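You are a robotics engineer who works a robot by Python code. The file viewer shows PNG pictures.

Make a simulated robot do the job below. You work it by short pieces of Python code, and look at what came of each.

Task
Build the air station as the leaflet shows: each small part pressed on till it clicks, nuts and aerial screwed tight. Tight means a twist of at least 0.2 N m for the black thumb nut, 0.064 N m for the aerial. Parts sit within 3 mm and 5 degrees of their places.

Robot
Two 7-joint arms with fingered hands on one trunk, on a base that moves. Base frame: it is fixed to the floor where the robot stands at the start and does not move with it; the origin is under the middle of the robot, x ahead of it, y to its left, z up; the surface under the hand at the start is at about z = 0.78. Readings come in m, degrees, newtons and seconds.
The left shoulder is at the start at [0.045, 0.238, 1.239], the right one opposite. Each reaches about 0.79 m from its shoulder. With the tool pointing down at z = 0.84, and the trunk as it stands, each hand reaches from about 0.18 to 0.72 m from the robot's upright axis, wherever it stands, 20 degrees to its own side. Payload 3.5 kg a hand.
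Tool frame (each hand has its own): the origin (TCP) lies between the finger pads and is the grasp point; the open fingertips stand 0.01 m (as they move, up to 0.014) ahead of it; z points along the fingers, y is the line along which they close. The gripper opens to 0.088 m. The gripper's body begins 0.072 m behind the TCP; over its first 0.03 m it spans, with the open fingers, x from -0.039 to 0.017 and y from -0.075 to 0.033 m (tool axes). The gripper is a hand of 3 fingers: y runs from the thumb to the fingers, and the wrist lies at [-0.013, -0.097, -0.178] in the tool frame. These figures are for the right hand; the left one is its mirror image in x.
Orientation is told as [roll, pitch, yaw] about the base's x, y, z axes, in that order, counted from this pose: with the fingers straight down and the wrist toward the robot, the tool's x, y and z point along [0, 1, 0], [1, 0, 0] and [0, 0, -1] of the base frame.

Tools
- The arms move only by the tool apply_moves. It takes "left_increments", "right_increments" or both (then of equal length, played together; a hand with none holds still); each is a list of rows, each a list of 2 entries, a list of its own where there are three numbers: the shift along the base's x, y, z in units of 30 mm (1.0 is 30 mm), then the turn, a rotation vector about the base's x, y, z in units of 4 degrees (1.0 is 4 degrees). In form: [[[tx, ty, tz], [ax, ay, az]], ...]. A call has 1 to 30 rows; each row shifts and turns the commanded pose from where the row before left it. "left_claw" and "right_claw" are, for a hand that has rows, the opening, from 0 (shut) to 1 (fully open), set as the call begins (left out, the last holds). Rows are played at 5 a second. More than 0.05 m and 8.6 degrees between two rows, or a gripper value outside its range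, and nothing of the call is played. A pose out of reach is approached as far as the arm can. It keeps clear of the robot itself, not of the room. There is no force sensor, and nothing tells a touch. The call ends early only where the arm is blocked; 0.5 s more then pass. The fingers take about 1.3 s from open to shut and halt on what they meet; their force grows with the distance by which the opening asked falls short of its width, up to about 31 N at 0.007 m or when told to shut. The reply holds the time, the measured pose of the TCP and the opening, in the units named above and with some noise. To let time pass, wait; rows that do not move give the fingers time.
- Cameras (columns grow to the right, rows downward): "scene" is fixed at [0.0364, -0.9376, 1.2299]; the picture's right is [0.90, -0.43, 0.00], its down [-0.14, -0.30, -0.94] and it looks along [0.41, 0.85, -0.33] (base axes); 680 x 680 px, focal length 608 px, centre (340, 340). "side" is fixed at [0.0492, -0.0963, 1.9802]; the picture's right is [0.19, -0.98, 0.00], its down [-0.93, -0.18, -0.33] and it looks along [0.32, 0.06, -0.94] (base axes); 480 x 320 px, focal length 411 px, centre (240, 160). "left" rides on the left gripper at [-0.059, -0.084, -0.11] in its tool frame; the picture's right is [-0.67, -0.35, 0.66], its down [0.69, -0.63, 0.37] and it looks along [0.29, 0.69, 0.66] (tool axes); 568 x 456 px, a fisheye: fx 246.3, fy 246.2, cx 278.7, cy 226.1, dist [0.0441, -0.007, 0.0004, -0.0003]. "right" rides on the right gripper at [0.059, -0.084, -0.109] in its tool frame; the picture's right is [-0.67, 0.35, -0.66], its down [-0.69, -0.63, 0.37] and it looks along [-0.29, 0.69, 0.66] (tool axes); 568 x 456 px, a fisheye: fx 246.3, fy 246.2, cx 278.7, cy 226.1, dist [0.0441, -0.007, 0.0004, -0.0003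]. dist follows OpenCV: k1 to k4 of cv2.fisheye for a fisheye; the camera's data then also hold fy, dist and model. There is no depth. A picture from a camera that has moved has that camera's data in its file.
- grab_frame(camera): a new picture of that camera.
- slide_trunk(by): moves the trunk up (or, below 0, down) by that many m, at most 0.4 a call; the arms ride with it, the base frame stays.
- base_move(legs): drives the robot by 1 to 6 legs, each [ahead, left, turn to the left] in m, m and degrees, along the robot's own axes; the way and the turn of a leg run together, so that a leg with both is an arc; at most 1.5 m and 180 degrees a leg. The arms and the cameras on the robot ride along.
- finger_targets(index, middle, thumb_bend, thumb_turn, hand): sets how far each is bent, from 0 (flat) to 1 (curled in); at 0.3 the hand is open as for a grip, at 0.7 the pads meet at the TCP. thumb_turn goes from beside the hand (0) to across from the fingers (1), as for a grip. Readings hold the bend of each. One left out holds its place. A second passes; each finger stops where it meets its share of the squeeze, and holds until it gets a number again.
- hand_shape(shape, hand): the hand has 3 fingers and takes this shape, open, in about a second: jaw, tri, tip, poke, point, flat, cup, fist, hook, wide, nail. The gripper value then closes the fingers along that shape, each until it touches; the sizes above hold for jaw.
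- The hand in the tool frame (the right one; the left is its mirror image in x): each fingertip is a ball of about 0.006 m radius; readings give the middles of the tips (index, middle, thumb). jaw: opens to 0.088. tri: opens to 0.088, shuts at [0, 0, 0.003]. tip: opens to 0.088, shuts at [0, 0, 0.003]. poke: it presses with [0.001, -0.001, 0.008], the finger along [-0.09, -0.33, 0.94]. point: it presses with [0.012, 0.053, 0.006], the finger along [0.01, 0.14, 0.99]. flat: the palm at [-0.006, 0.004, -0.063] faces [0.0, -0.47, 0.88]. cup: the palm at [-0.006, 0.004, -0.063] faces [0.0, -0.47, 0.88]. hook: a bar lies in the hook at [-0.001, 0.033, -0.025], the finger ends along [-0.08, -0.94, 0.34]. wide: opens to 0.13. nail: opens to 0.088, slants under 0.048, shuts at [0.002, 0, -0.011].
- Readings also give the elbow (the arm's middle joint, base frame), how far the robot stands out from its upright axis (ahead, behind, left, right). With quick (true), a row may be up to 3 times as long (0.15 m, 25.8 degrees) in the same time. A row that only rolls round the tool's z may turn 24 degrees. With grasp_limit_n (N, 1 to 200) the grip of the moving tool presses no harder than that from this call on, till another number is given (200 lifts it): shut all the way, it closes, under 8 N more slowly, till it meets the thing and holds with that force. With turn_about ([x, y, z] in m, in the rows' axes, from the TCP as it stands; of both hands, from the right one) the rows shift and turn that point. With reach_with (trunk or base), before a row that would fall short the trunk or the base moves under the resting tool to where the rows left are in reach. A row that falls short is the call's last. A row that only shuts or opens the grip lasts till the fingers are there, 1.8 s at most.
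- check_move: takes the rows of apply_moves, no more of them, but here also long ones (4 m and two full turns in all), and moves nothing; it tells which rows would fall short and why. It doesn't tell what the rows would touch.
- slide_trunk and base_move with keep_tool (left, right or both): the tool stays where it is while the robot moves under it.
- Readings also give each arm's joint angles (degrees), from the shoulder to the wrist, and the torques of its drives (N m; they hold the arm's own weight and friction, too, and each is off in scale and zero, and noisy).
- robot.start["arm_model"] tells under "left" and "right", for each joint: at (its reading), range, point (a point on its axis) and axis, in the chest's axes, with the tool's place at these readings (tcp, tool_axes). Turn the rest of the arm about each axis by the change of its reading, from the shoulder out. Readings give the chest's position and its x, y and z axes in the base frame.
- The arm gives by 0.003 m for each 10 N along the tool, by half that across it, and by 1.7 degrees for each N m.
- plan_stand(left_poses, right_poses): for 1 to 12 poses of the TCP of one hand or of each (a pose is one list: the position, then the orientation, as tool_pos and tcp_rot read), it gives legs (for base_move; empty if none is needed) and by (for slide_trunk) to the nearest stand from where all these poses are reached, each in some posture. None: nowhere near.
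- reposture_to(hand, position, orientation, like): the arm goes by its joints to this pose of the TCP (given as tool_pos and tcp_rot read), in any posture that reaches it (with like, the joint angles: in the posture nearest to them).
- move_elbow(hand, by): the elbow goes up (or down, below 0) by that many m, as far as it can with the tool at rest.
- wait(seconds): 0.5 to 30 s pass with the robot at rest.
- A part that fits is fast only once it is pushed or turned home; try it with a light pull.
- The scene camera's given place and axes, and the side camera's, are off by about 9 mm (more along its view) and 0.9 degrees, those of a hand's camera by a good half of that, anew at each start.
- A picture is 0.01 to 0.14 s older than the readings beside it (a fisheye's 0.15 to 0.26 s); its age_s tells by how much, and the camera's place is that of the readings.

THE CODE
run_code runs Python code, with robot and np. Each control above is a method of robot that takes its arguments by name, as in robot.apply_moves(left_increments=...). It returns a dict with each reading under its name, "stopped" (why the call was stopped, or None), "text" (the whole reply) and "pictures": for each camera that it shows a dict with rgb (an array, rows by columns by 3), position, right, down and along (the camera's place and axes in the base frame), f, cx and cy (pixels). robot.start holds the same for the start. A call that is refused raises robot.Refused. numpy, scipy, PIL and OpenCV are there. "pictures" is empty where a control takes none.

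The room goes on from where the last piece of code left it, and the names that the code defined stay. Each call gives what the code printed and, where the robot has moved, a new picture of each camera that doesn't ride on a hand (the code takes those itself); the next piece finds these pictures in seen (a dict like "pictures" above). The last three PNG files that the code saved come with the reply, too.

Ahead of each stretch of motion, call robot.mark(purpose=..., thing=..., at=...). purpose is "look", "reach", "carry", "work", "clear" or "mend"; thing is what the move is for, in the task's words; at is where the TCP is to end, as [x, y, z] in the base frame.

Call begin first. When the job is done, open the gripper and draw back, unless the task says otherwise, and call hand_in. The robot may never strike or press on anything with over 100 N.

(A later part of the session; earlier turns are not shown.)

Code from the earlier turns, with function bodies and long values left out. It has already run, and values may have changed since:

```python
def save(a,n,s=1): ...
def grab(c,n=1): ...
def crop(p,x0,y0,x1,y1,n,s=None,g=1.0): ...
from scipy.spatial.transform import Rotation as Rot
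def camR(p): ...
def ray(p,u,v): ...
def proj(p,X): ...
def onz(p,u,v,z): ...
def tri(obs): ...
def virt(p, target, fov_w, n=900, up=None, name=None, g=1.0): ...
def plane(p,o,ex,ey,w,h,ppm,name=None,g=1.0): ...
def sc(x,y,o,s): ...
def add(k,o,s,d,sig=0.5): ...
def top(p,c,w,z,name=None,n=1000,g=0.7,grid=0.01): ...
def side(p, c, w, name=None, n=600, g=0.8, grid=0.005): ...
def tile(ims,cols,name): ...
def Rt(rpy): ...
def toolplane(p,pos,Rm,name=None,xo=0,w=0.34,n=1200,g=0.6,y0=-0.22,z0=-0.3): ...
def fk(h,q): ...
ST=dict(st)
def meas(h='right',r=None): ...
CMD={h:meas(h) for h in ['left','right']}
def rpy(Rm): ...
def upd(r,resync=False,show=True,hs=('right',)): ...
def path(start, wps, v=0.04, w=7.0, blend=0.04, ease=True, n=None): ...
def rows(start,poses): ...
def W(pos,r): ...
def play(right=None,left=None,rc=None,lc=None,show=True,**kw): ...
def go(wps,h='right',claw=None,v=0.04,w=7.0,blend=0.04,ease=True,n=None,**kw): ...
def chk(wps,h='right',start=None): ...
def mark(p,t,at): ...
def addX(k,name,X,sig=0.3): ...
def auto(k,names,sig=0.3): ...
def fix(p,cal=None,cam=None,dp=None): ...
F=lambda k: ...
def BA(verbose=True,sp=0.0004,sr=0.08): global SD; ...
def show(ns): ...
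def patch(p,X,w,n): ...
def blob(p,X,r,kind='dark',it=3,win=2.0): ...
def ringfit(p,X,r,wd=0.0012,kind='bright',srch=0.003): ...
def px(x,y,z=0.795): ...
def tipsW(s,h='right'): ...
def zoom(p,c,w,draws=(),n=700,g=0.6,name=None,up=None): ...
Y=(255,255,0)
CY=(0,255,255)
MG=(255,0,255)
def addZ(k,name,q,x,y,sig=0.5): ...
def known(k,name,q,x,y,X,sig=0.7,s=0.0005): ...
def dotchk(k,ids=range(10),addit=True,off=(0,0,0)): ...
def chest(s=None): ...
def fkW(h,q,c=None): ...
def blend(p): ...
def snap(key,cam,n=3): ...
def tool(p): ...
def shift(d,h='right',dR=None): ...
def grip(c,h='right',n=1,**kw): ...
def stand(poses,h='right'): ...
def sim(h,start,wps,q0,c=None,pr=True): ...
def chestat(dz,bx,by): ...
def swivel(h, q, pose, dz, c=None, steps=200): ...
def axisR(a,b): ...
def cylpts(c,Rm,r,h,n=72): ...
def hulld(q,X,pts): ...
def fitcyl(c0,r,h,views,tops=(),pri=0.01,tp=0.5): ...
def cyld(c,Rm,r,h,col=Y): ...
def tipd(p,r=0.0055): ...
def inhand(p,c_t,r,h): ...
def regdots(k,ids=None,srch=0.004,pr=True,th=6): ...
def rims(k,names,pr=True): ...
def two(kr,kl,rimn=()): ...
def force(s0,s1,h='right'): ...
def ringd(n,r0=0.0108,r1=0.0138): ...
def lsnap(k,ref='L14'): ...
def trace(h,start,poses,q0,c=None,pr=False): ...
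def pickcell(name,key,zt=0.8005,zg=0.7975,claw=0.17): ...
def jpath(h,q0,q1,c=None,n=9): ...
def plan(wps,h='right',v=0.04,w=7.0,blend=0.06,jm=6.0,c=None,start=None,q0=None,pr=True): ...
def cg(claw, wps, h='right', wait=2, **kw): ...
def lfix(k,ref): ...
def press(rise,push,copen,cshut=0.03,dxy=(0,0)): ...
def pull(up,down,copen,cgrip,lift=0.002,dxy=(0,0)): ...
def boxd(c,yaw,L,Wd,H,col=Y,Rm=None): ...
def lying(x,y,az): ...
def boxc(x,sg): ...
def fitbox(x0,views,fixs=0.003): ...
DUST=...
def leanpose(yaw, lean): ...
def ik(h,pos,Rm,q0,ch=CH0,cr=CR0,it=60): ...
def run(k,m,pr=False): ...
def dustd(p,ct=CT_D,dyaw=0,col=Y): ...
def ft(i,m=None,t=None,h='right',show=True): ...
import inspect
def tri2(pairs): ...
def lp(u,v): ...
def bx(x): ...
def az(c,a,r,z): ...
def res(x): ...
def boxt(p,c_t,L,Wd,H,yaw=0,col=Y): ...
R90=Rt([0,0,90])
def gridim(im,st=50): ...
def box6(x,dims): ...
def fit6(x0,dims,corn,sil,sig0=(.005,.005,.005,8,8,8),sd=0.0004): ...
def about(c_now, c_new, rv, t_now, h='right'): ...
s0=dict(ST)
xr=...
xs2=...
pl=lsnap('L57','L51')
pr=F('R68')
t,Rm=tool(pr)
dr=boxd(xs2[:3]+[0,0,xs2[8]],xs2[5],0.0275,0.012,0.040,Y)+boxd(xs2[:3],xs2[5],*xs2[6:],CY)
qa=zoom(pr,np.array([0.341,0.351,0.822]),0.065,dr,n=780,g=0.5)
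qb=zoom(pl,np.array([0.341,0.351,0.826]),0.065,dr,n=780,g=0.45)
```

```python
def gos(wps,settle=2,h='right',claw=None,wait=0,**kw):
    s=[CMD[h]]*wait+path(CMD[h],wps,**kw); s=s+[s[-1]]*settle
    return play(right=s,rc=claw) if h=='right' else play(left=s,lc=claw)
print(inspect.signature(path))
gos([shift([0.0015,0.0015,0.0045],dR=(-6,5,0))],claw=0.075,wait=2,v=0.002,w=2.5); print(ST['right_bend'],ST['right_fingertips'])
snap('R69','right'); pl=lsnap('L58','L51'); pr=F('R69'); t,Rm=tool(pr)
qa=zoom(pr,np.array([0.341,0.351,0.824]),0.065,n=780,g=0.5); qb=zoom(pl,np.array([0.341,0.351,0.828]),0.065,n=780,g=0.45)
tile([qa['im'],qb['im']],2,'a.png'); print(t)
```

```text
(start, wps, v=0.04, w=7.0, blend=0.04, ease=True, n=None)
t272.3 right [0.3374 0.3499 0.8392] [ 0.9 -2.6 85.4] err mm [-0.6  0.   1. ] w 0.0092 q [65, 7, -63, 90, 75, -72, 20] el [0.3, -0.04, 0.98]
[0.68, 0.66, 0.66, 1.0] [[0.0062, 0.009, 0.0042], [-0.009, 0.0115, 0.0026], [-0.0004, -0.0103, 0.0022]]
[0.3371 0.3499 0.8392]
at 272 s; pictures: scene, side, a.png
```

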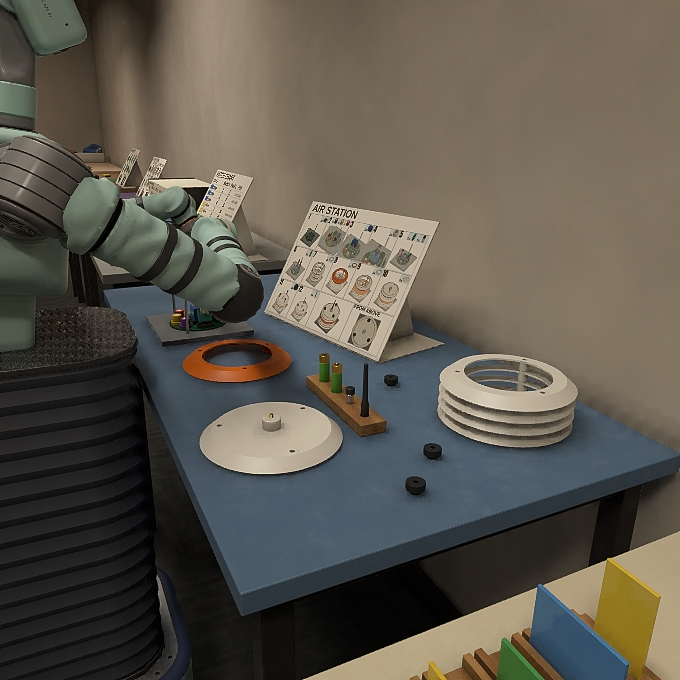

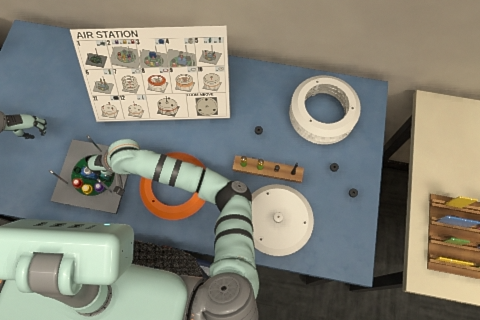

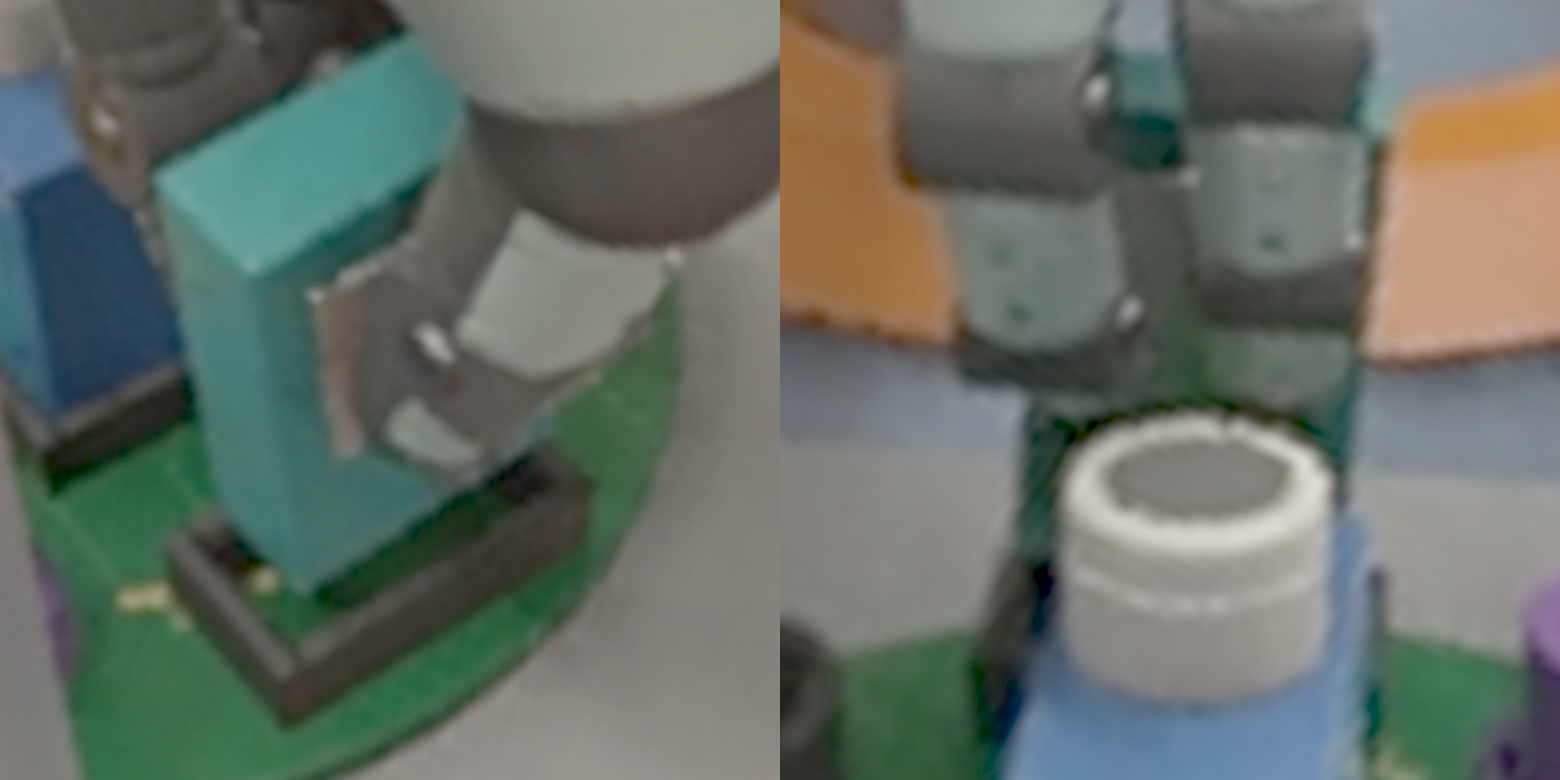

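```python
xr=fit6([0.340,0.350,0.812,0,-5,0],(0.0274,0.0121,0.0402),[(qa,[(150,180),(252,280),(305,598),(222,515)])],
  [(qa,[(176,300),(207,450),(270,113),(390,42),(400,535),(510,462),(548,425)]),(qb,[(613,130),(590,300),(578,400),(566,490),(245,420),(230,540),(365,52)])],sig0=(.005,.005,.005,15,8,8),sd=0.0002)
xs2=fit6([0.3402,0.3511,0.7993,0,0,1],xs2[6:],[(qa,[(164,540),(290,678),(290,728),(594,482),(588,538)])],[(qa,[(225,657),(440,635),(540,570),(570,462)]),(qb,[(205,610),(192,690),(606,590),(605,660),(228,556)])],sig0=(.005,.005,.0005,.1,.1,3),sd=0.0002)
dr=boxd(xr[:3],0,*xr[6:],Y,Rot.from_rotvec(np.radians(xr[3:6])).as_matrix())+boxd(xs2[:3],xs2[5],*xs2[6:],CY)+boxd(xs2[:3]+[0,0,xs2[8]],xs2[5],0.0275,0.012,0,MG)
tile([zoom(pr,np.array([0.341,0.351,0.824]),0.065,dr,n=780,g=0.5)['im'],zoom(pl,np.array([0.341,0.351,0.828]),0.065,dr,n=780,g=0.45)['im']],2,'a.png'); print(t)
```

```text
[ 0.3403  0.3504  0.8147  1.0553 -4.7308  1.8899  0.0272  0.012   0.0403] [-0.1  0.7 -0.1  0.1 -0.1  0.9 -0.4 -0.6 -0.5 -0.2 -0.1  0.1 -0.2  1.  -1.3  0.8 -0.1 -0.  -0.3 -1.1  1.  -0.1  0.1  0.1  0.5  0.1  0.   0.2 -0.8
 -0.4  0.3]
[ 0.3401  0.3518  0.7993 -0.0007  0.0314  1.6332  0.0341  0.0187  0.0078] [-0.9  0.8 -1.   1.1 -0.3  1.2 -1.3  0.9 -1.3  0.3 -1.1  0.4  0.8  2.2 -1.4 -0.8  1.8  2.3 -2.5 -0.   0.1 -0.1 -0.   0.3  0.2  0.8 -0.1 -0.3]
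[0.3371 0.3499 0.8392]
at 272 s; pictures: a.png
```

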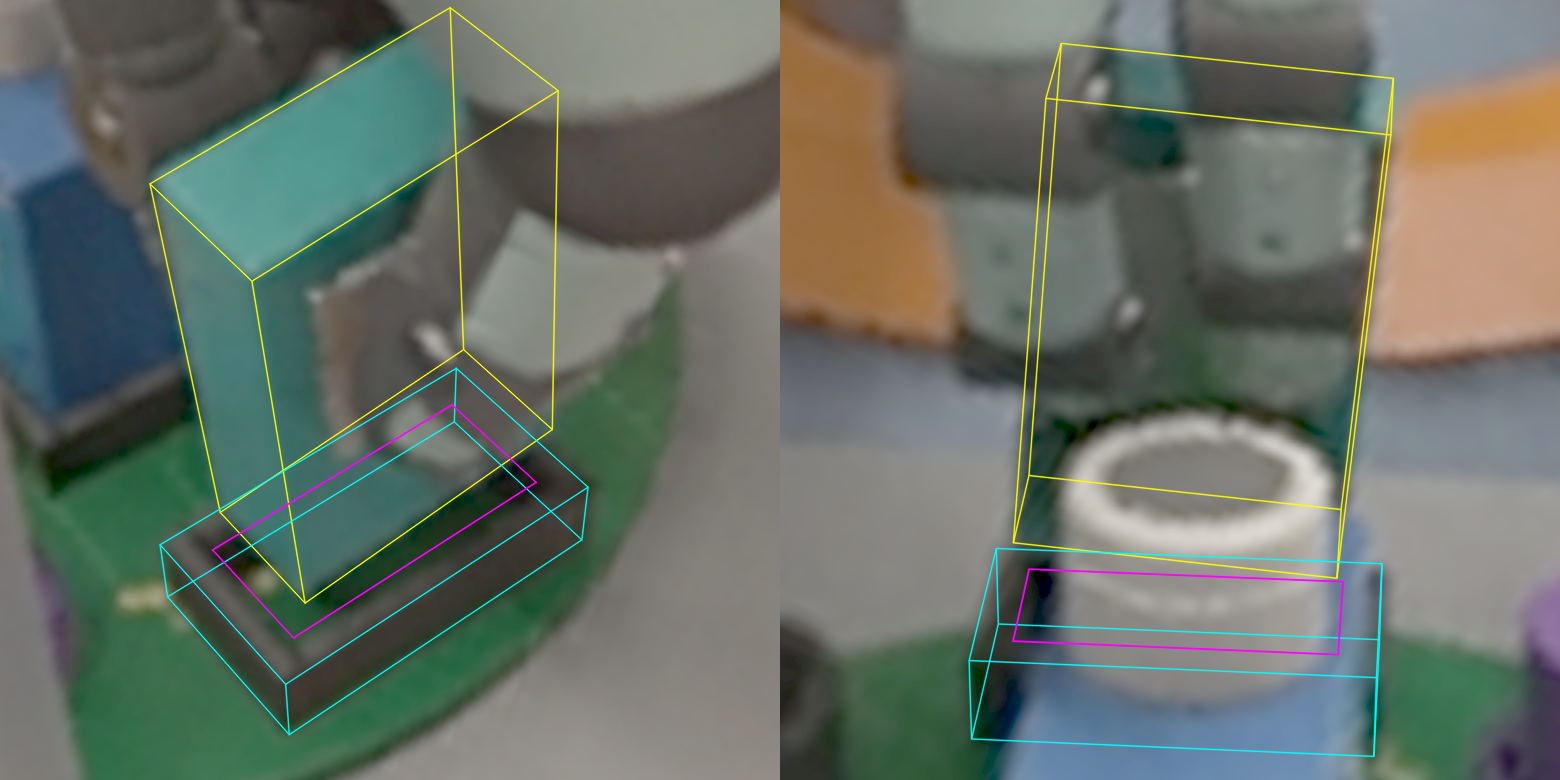

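```python
gos([about(xr[:3],(0.3401,0.3512,0.8098),(-1.0,4.0,-0.8),t)],v=0.002,w=2)
snap('R70','right'); pl=lsnap('L59','L51'); pr=F('R70'); t,Rm=tool(pr)
qa=zoom(pr,np.array([0.341,0.351,0.822]),0.065,n=780,g=0.5); qb=zoom(pl,np.array([0.341,0.351,0.826]),0.065,n=780,g=0.45)
tile([qa['im'],qb['im']],2,'a.png'); print(t)
```

```text
t273.9 right [0.3389 0.3503 0.8334] [ 5.  -1.4 84.5] err mm [-0.6 -0.9 -0.1] w 0.0093 q [66, 6, -62, 87, 79, -72, 19] el [0.3, -0.03, 0.98]
[0.3387 0.3509 0.8339]
at 274 s; pictures: scene, side, a.png
```

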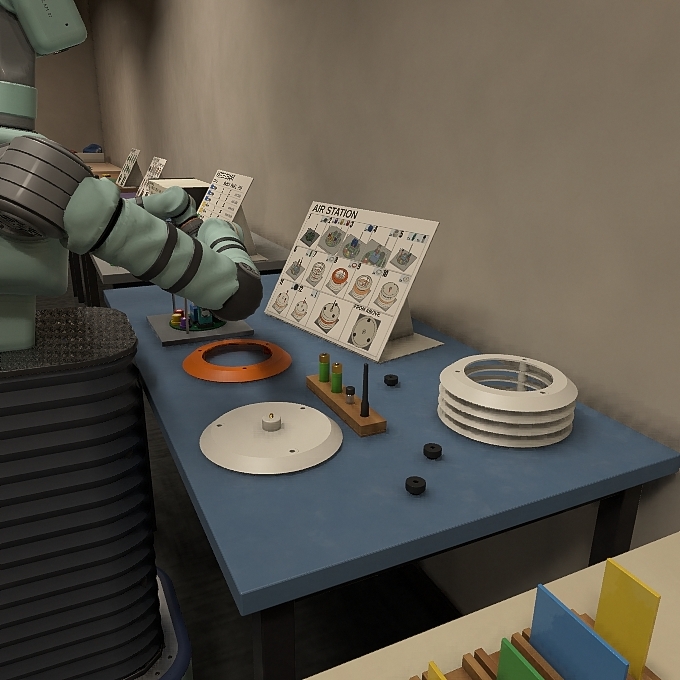

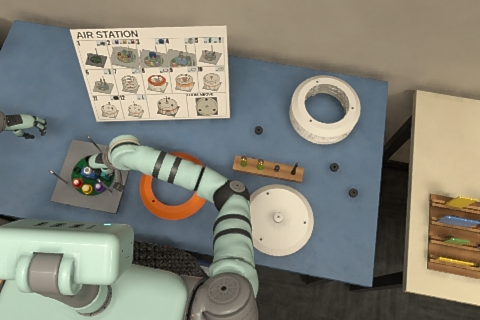

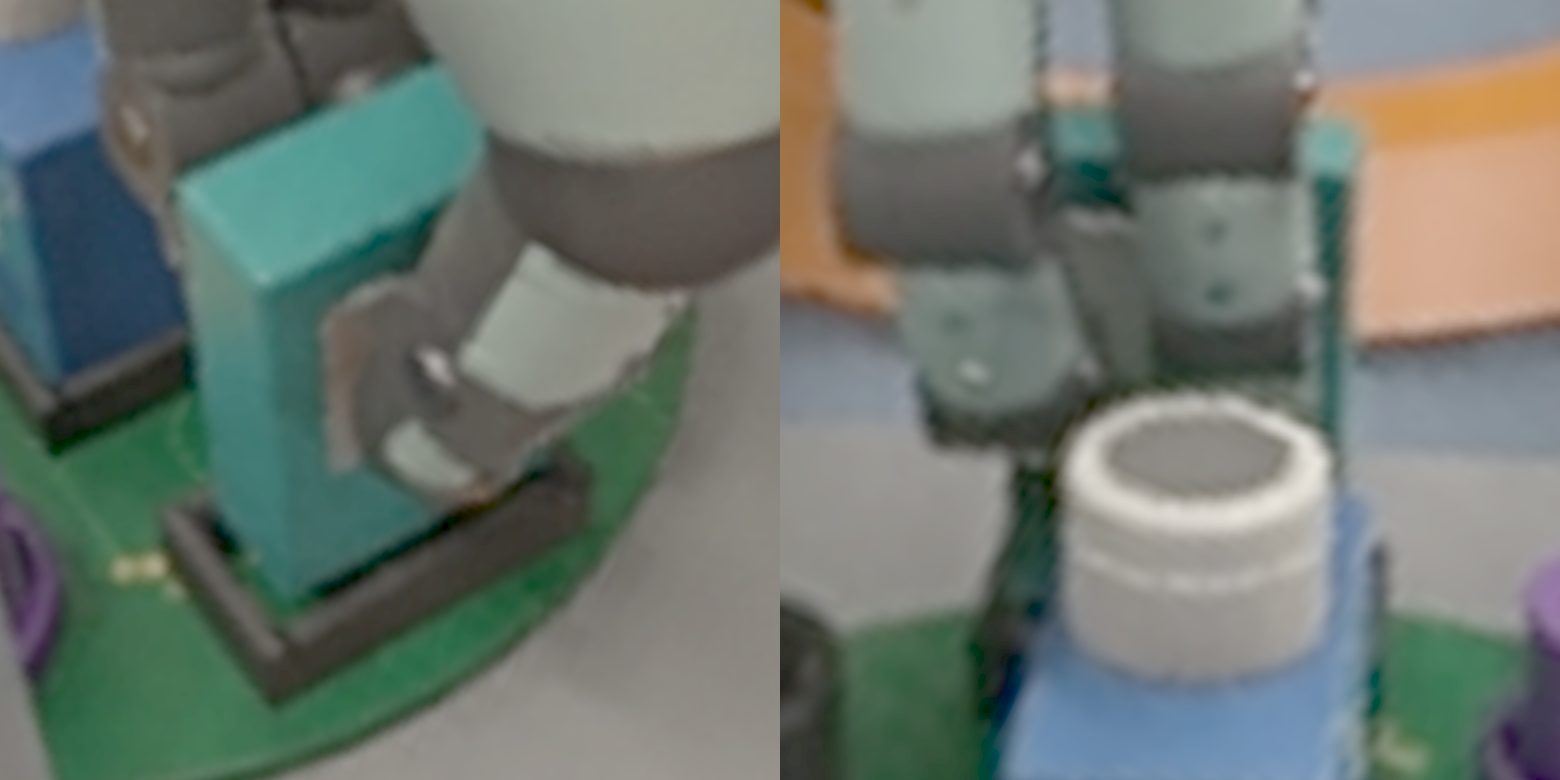

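```python
xr=fit6([0.340,0.351,0.810,0,0,0],(0.0274,0.0121,0.0402),[(qa,[(174,183),(268,287),(290,606),(215,510)])],
  [(qa,[(188,300),(206,440),(300,125),(420,66),(370,560),(440,519),(535,465)]),(qb,[(582,160),(574,300),(568,400),(564,480),(233,480),(230,540),(305,108),(555,120)])],sig0=(.005,.005,.005,15,8,8),sd=0.0002)
xs2=fit6([0.3402,0.3511,0.800,0,0,1],xs2[6:],[(qa,[(160,512),(275,655),(276,706),(592,470),(588,525)])],[(qa,[(215,630),(430,615),(535,556),(572,450)]),(qb,[(205,590),(192,670),(606,570),(605,640)])],sig0=(.005,.005,.0001,.1,.1,3),sd=0.0002)
dr=boxd(xr[:3],0,*xr[6:],Y,Rot.from_rotvec(np.radians(xr[3:6])).as_matrix())+boxd(xs2[:3],xs2[5],*xs2[6:],CY)+boxd(xs2[:3]+[0,0,xs2[8]],xs2[5],0.0275,0.012,0,MG)
tile([zoom(pr,np.array([0.341,0.351,0.822]),0.065,dr,n=780,g=0.5)['im'],zoom(pl,np.array([0.341,0.351,0.826]),0.065,dr,n=780,g=0.45)['im']],2,'a.png'); print(t)
```

```text
[ 0.3402  0.3514  0.8088  0.0863 -0.4991  0.4591  0.0272  0.0121  0.0401] [-0.8  0.8 -1.7  0.5 -0.5  0.3 -0.4  0.4 -1.  -0.8  0.1  0.8 -0.  -0.2 -0.   2.   1.1  0.3 -0.1 -1.2  0.1 -0.8 -0.8  0.   0.1 -0.2  0.  -0.1  0.1
 -0.8 -0.2 -0.3]
[ 0.3398  0.3516  0.8    -0.0081  0.0086  0.8858  0.0341  0.0187  0.0079] [-0.8 -0.  -0.8  1.3 -0.1  0.7 -0.2  0.6 -0.8 -0.1  0.1 -0.5  0.6  0.7 -1.4 -0.   0.2  1.  -0.1  0.1  0.2 -0.1  0.1 -0.  -0.2 -0.2  0.4]
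[0.3387 0.3509 0.8339]
at 274 s; pictures: a.png
```

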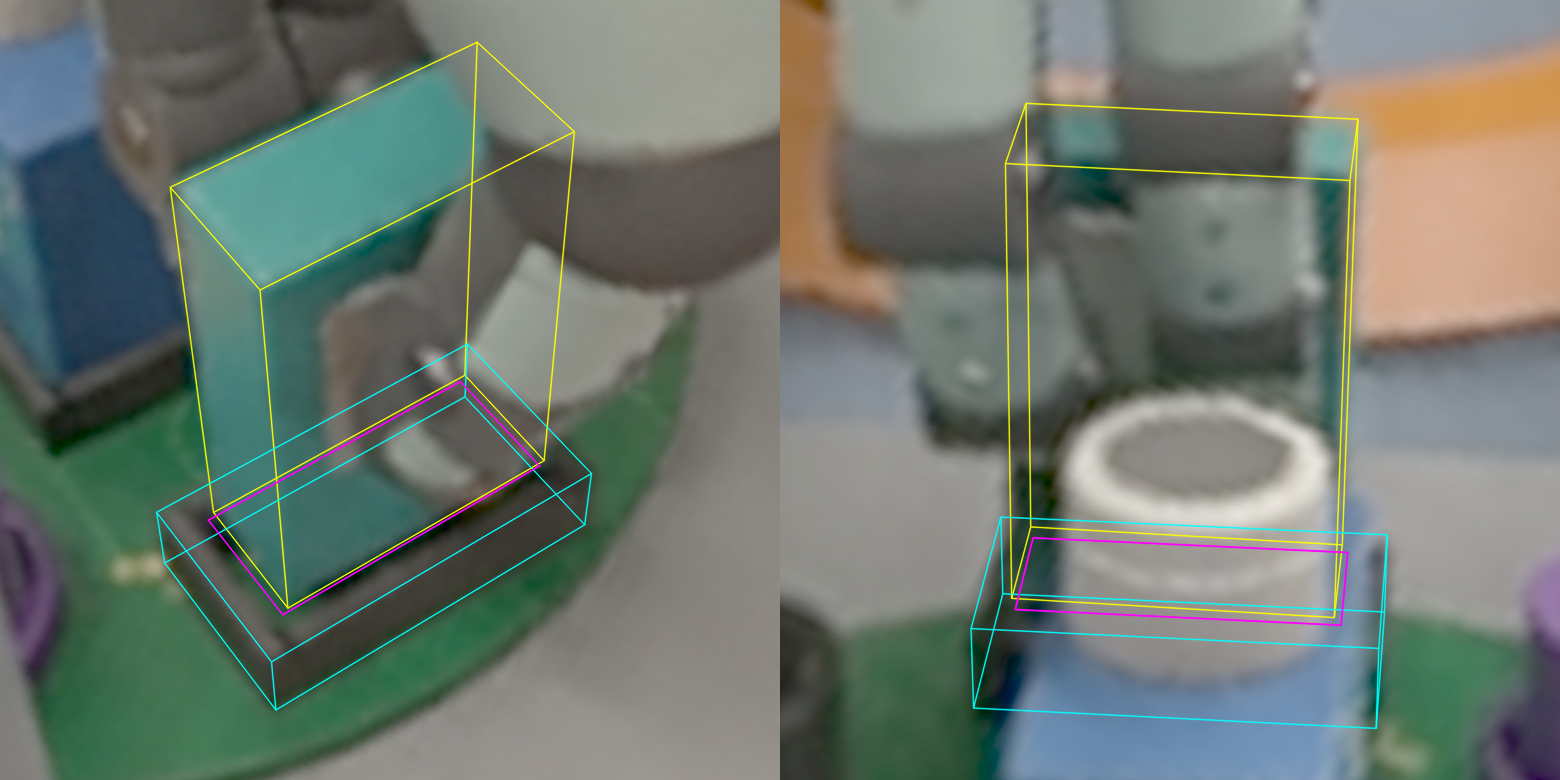

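```python
mark('carry','radio module',CMD['right'][0]-[0,0,0.008]); s0=dict(ST)
gos([shift([-0.0004,0.0001,-0.0003]),shift([-0.0004,0.0001,-0.004])],v=0.0015,blend=0.0001,ease=False,settle=1); print(force(s0,ST).round(1))
snap('R71','right'); pl=lsnap('L60','L51'); pr=F('R71'); t,Rm=tool(pr)
dr=boxd((0.3398,0.3515,0.8048),0.7,*xr[6:],Y)+boxd(xs2[:3],xs2[5],*xs2[6:],CY)
tile([zoom(pr,np.array([0.341,0.351,0.822]),0.065,dr,n=780,g=0.5)['im'],zoom(pl,np.array([0.341,0.351,0.826]),0.065,dr,n=780,g=0.45)['im']],2,'a.png'); print(t)
```

```text
t275.1 right [0.338  0.3505 0.8309] [ 4.9 -1.5 84.5] err mm [-1.1 -0.8  1.4] w 0.0093 q [65, 6, -62, 87, 79, -72, 19] el [0.29, -0.03, 0.98]
[-0.2 -2.3  5.3]
[0.3383 0.3504 0.8315]
at 275 s; pictures: scene, side, a.png
```

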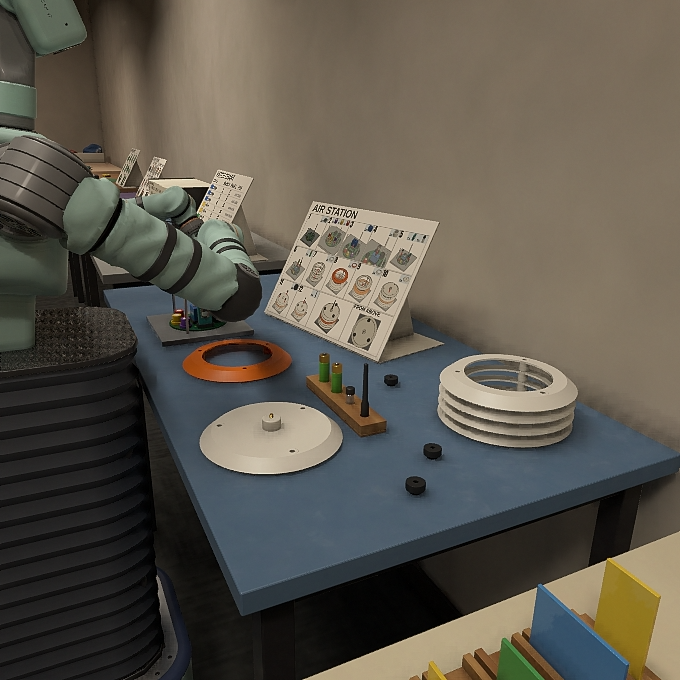

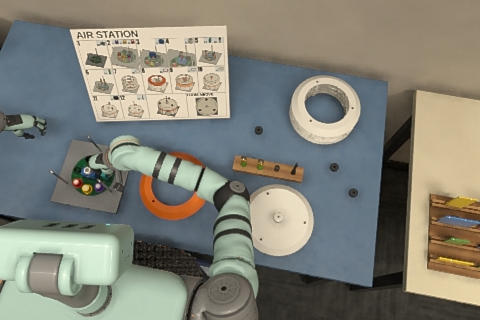

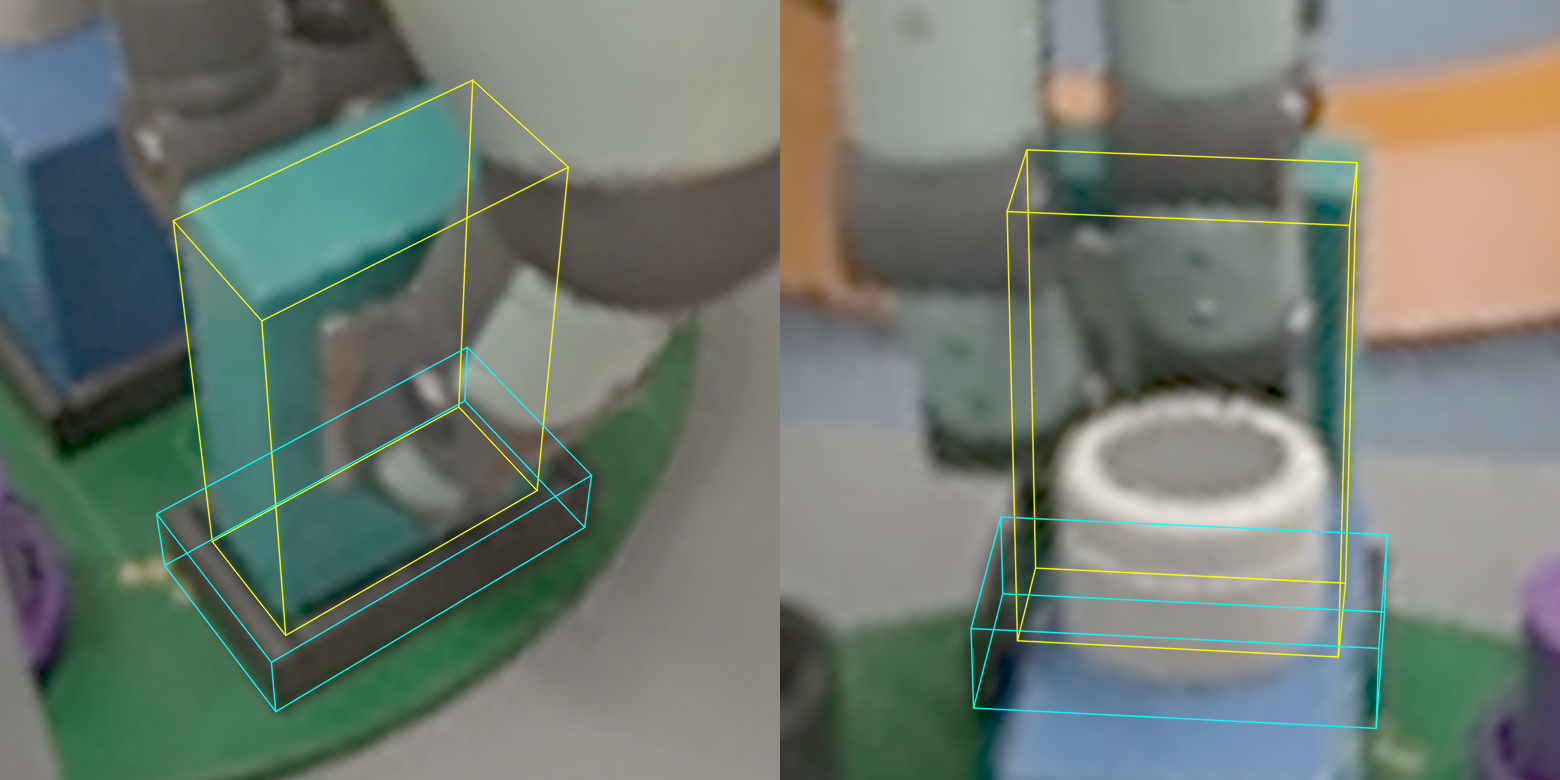

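```python
ims=[zoom(F(k),np.array([0.338,0.375,0.832]),0.075,n=520,g=0.5)['im'] for k in ['R70','R71']]
ims+=[zoom(F(k),np.array([0.336,0.39,0.825]),0.075,n=520,g=0.5)['im'] for k in ['L59','L60']]
tile(ims,2,'a.png'); print(ST['right_fingertips'],ST['right_bend']); print(DUST)
```

```text
[[0.0045, 0.0086, 0.0026], [-0.009, 0.0115, 0.0026], [0.0003, -0.0089, 0.0022]] [0.68, 0.66, 0.66, 1.0]
[  0.3396  -0.3731 -45.0129   0.0388   0.0213   0.0349]
at 275 s; pictures: a.png
```

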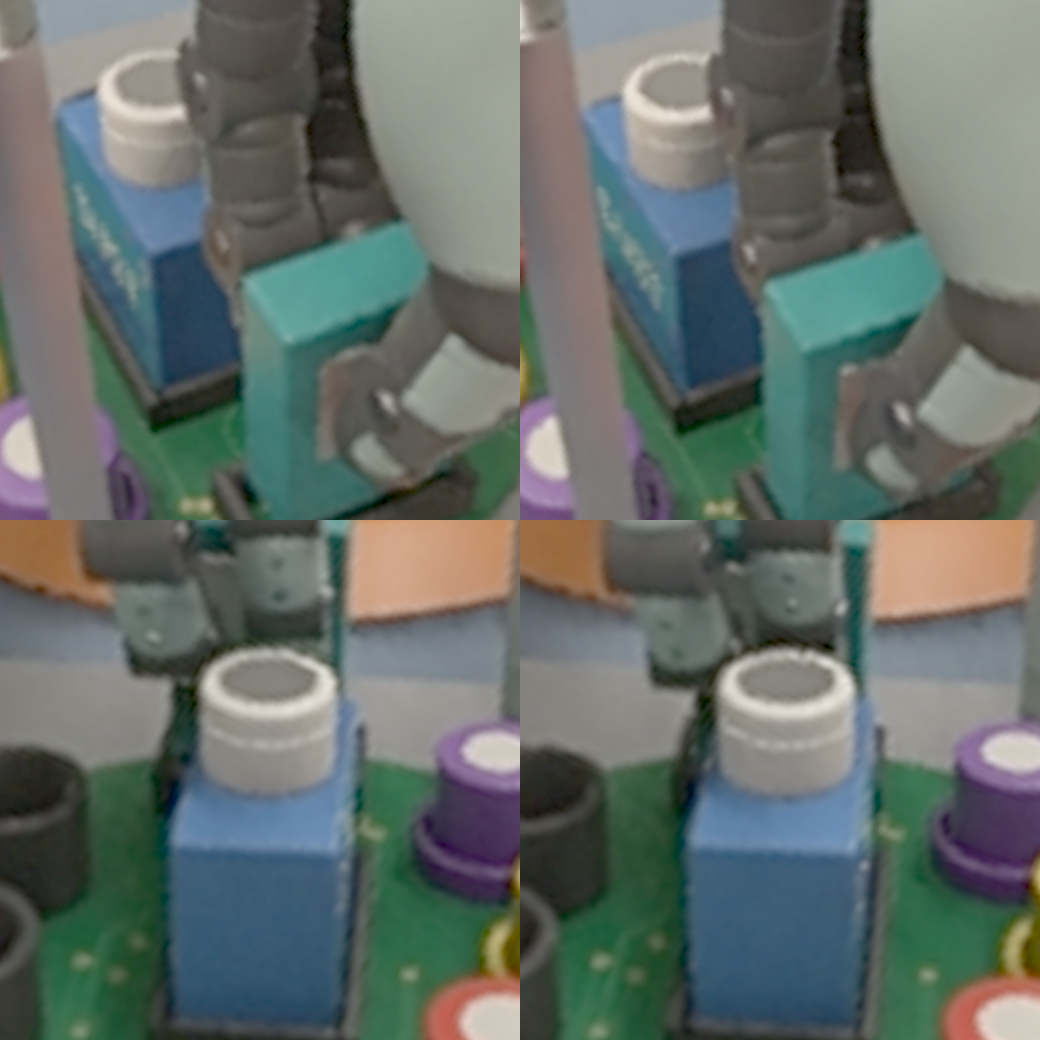

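```python
upd(robot.wait(seconds=0.5)); print(force(s0,ST).round(1))
snap('R71','right'); pl=lsnap('L60','L51'); pr=F('R71'); t,Rm=tool(pr)
qa=zoom(pr,np.array([0.341,0.351,0.822]),0.065,n=780,g=0.5); qb=zoom(pl,np.array([0.341,0.351,0.826]),0.065,n=780,g=0.45)
tile([qa['im'],qb['im']],2,'a.png'); print(t)
tile([zoom(F(k),np.array([0.338,0.349,0.808]),0.04,n=780,g=0.4)['im'] for k in ['R70','R71']],2,'b.png')
```

```text
t275.6 right [0.3381 0.3505 0.8307] [ 4.9 -1.5 84.5] err mm [-1.  -0.8  1.2] w 0.0091 q [65, 6, -62, 87, 79, -72, 19] el [0.29, -0.03, 0.98]
[ 0.4 -0.2  3.6]
[0.3384 0.3504 0.8313]
at 276 s; pictures: scene, side, a.png, b.png
```

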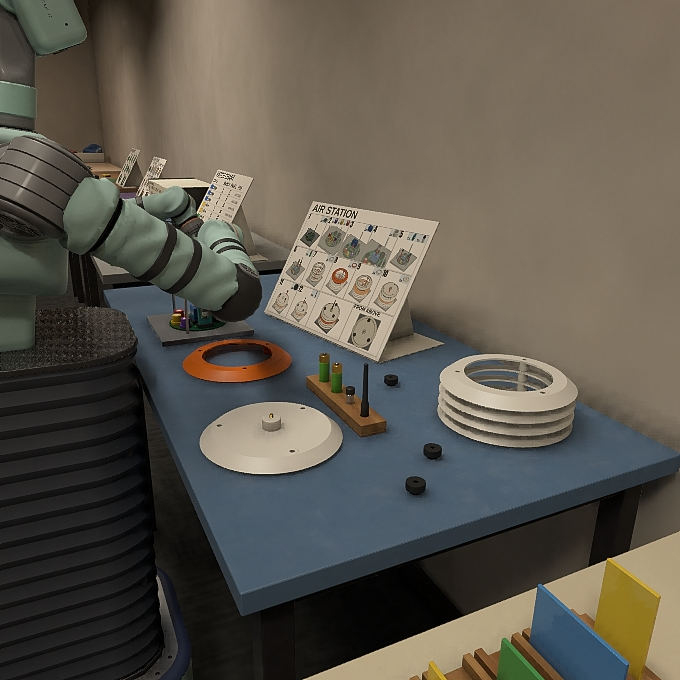

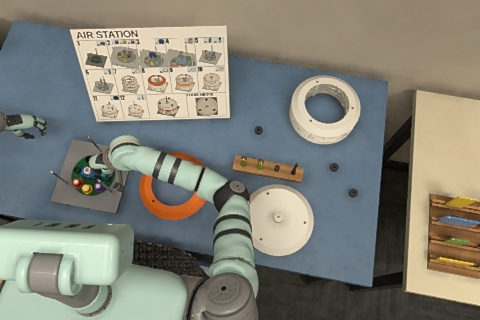

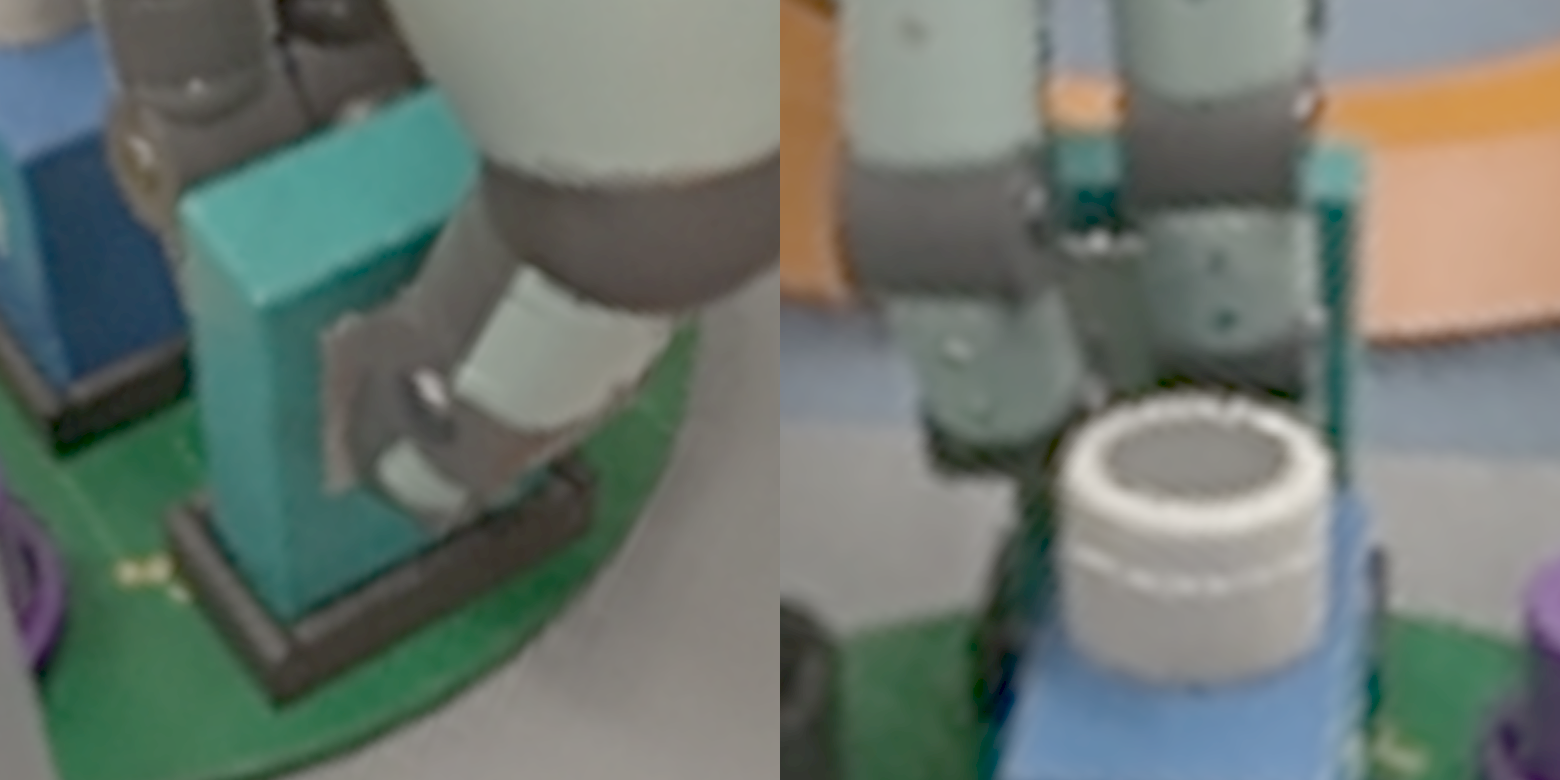

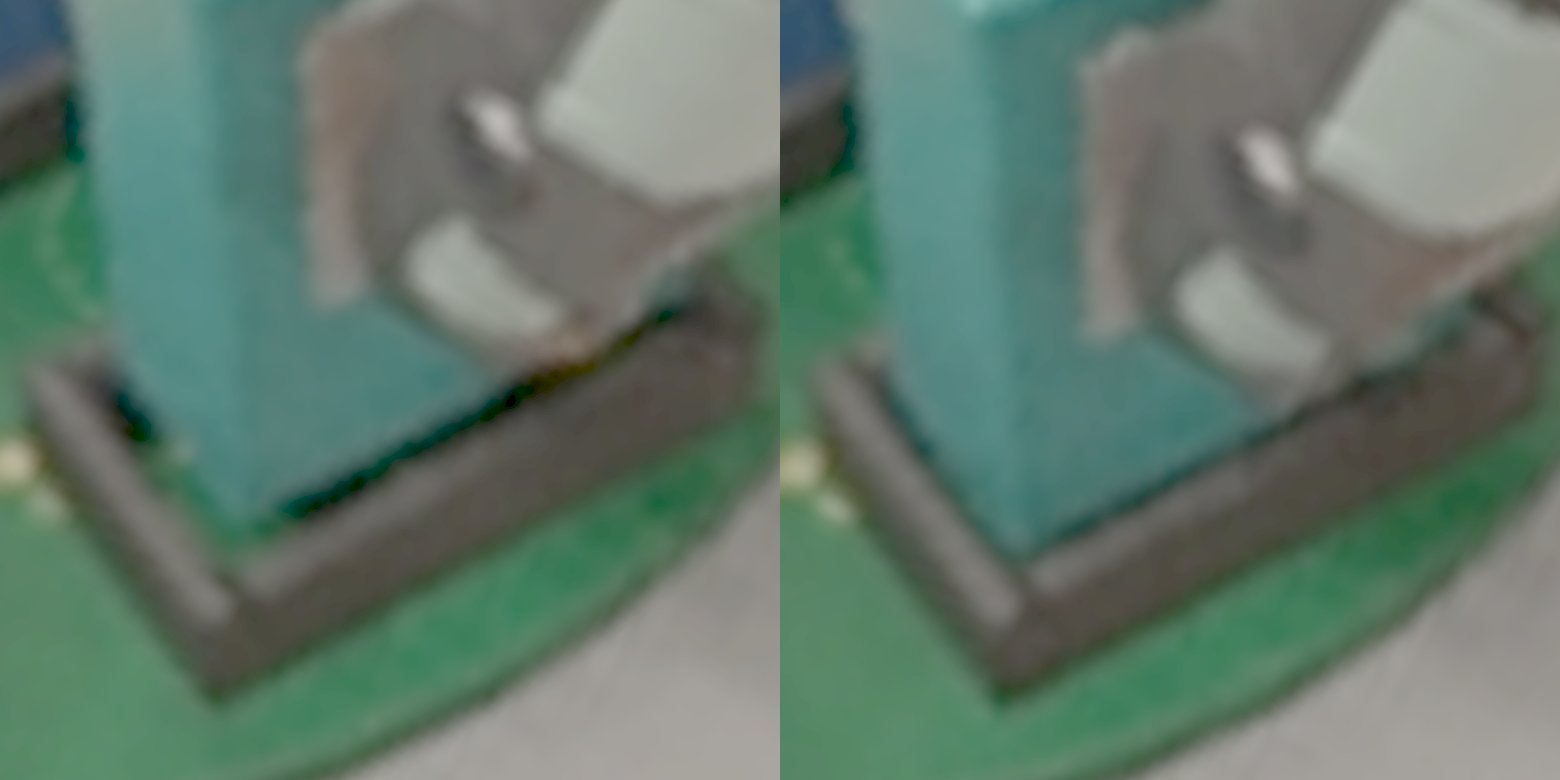

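```python
gos([shift([0,-0.0007,-0.0003]),shift([0,-0.0007,-0.003])],v=0.001,blend=0.0001,ease=False,settle=2); print(force(s0,ST).round(1))
snap('R72','right'); pl=lsnap('L61','L51'); pr=F('R72'); t,Rm=tool(pr)
dr=boxd((0.3398,0.3512,0.8015),0.7,*xr[6:],Y)+boxd(xs2[:3],xs2[5],*xs2[6:],CY)
tile([zoom(pr,np.array([0.341,0.351,0.822]),0.065,dr,n=780,g=0.5)['im'],zoom(pl,np.array([0.341,0.351,0.826]),0.065,dr,n=780,g=0.45)['im']],2,'a.png'); print(t)
```

```text
t276.9 right [0.338  0.3503 0.8288] [ 4.9 -1.5 84.5] err mm [-1.1 -0.3  2.3] w 0.0091 q [65, 6, -62, 86, 79, -72, 19] el [0.29, -0.03, 0.97]
[1.1 2.9 2.9]
[0.3376 0.3499 0.8298]
at 277 s; pictures: scene, side, a.png
```

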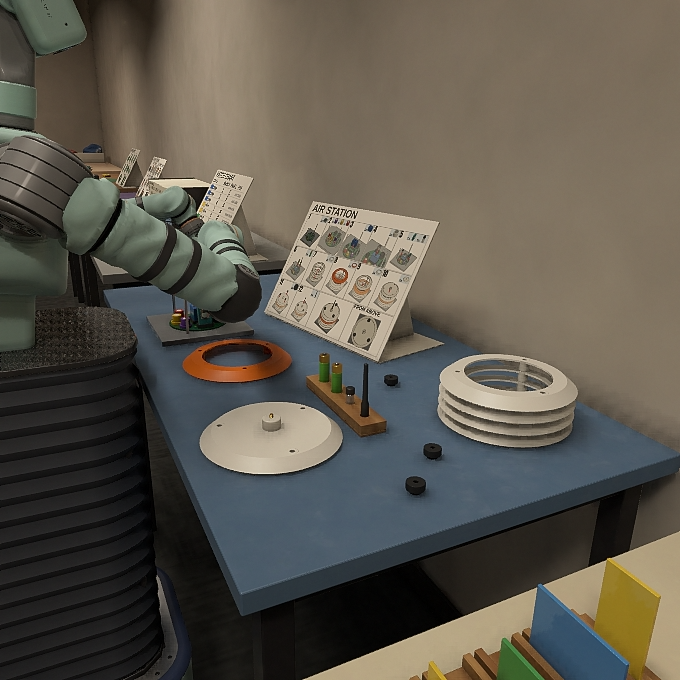

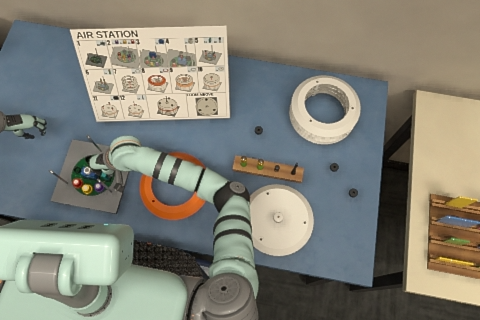

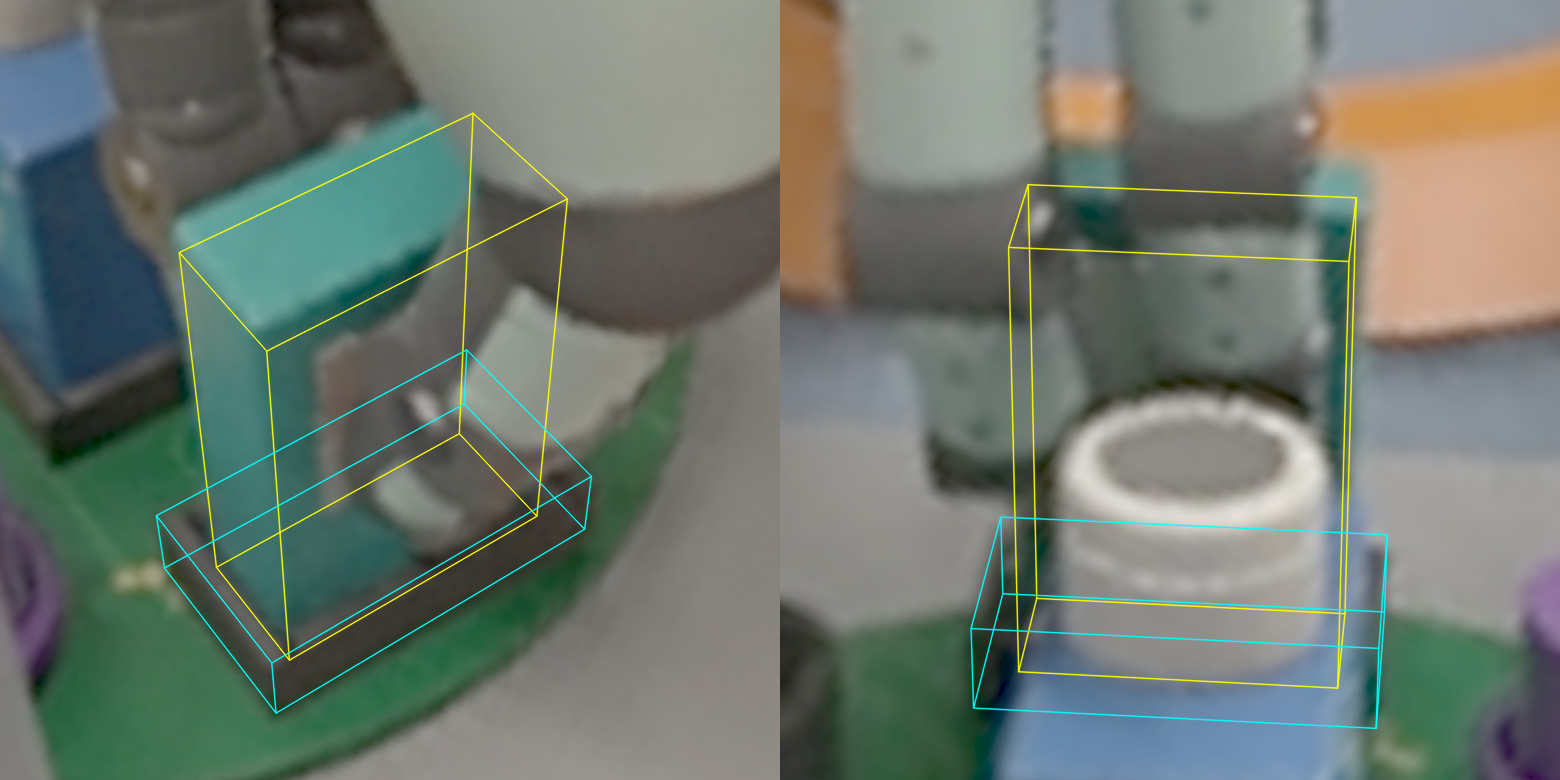

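```python
mark('work','radio module',(0.339,0.351,0.85))
tp=CMD['right'][0]+[0,0,0.027]; tp[:2]=np.array([0.3398,0.3512])+[-0.001,-0.0003]+(CMD['right'][0]-t)[:2]*[0.7,0.7]
gos([shift([0,0,0.012]),W(tp,R90)],claw=0.2,wait=2,v=0.008,w=3,blend=0.004,settle=1)
snap('R73','right'); pl=lsnap('L62','L51'); pr=F('R73'); t,Rm=tool(pr); s0=dict(ST)
dr=boxd((0.3398,0.3512,0.8009),0.7,*xr[6:],Y)+boxd(xs2[:3],xs2[5],*xs2[6:],CY)
tile([zoom(pr,np.array([0.341,0.351,0.828]),0.07,dr,n=780,g=0.5)['im'],zoom(pl,np.array([0.341,0.351,0.832]),0.065,dr,n=780,g=0.45)['im']],2,'a.png'); print(t)
```

```text
t279.7 right [0.339  0.3504 0.854 ] [ 0.2 -0.2 89.9] err mm [-0.9 -1.   0.5] w 0.0185 q [69, 6, -62, 89, 81, -76, 17] el [0.31, -0.03, 0.99]
[0.3389 0.3509 0.8545]
at 280 s; pictures: scene, side, a.png
```

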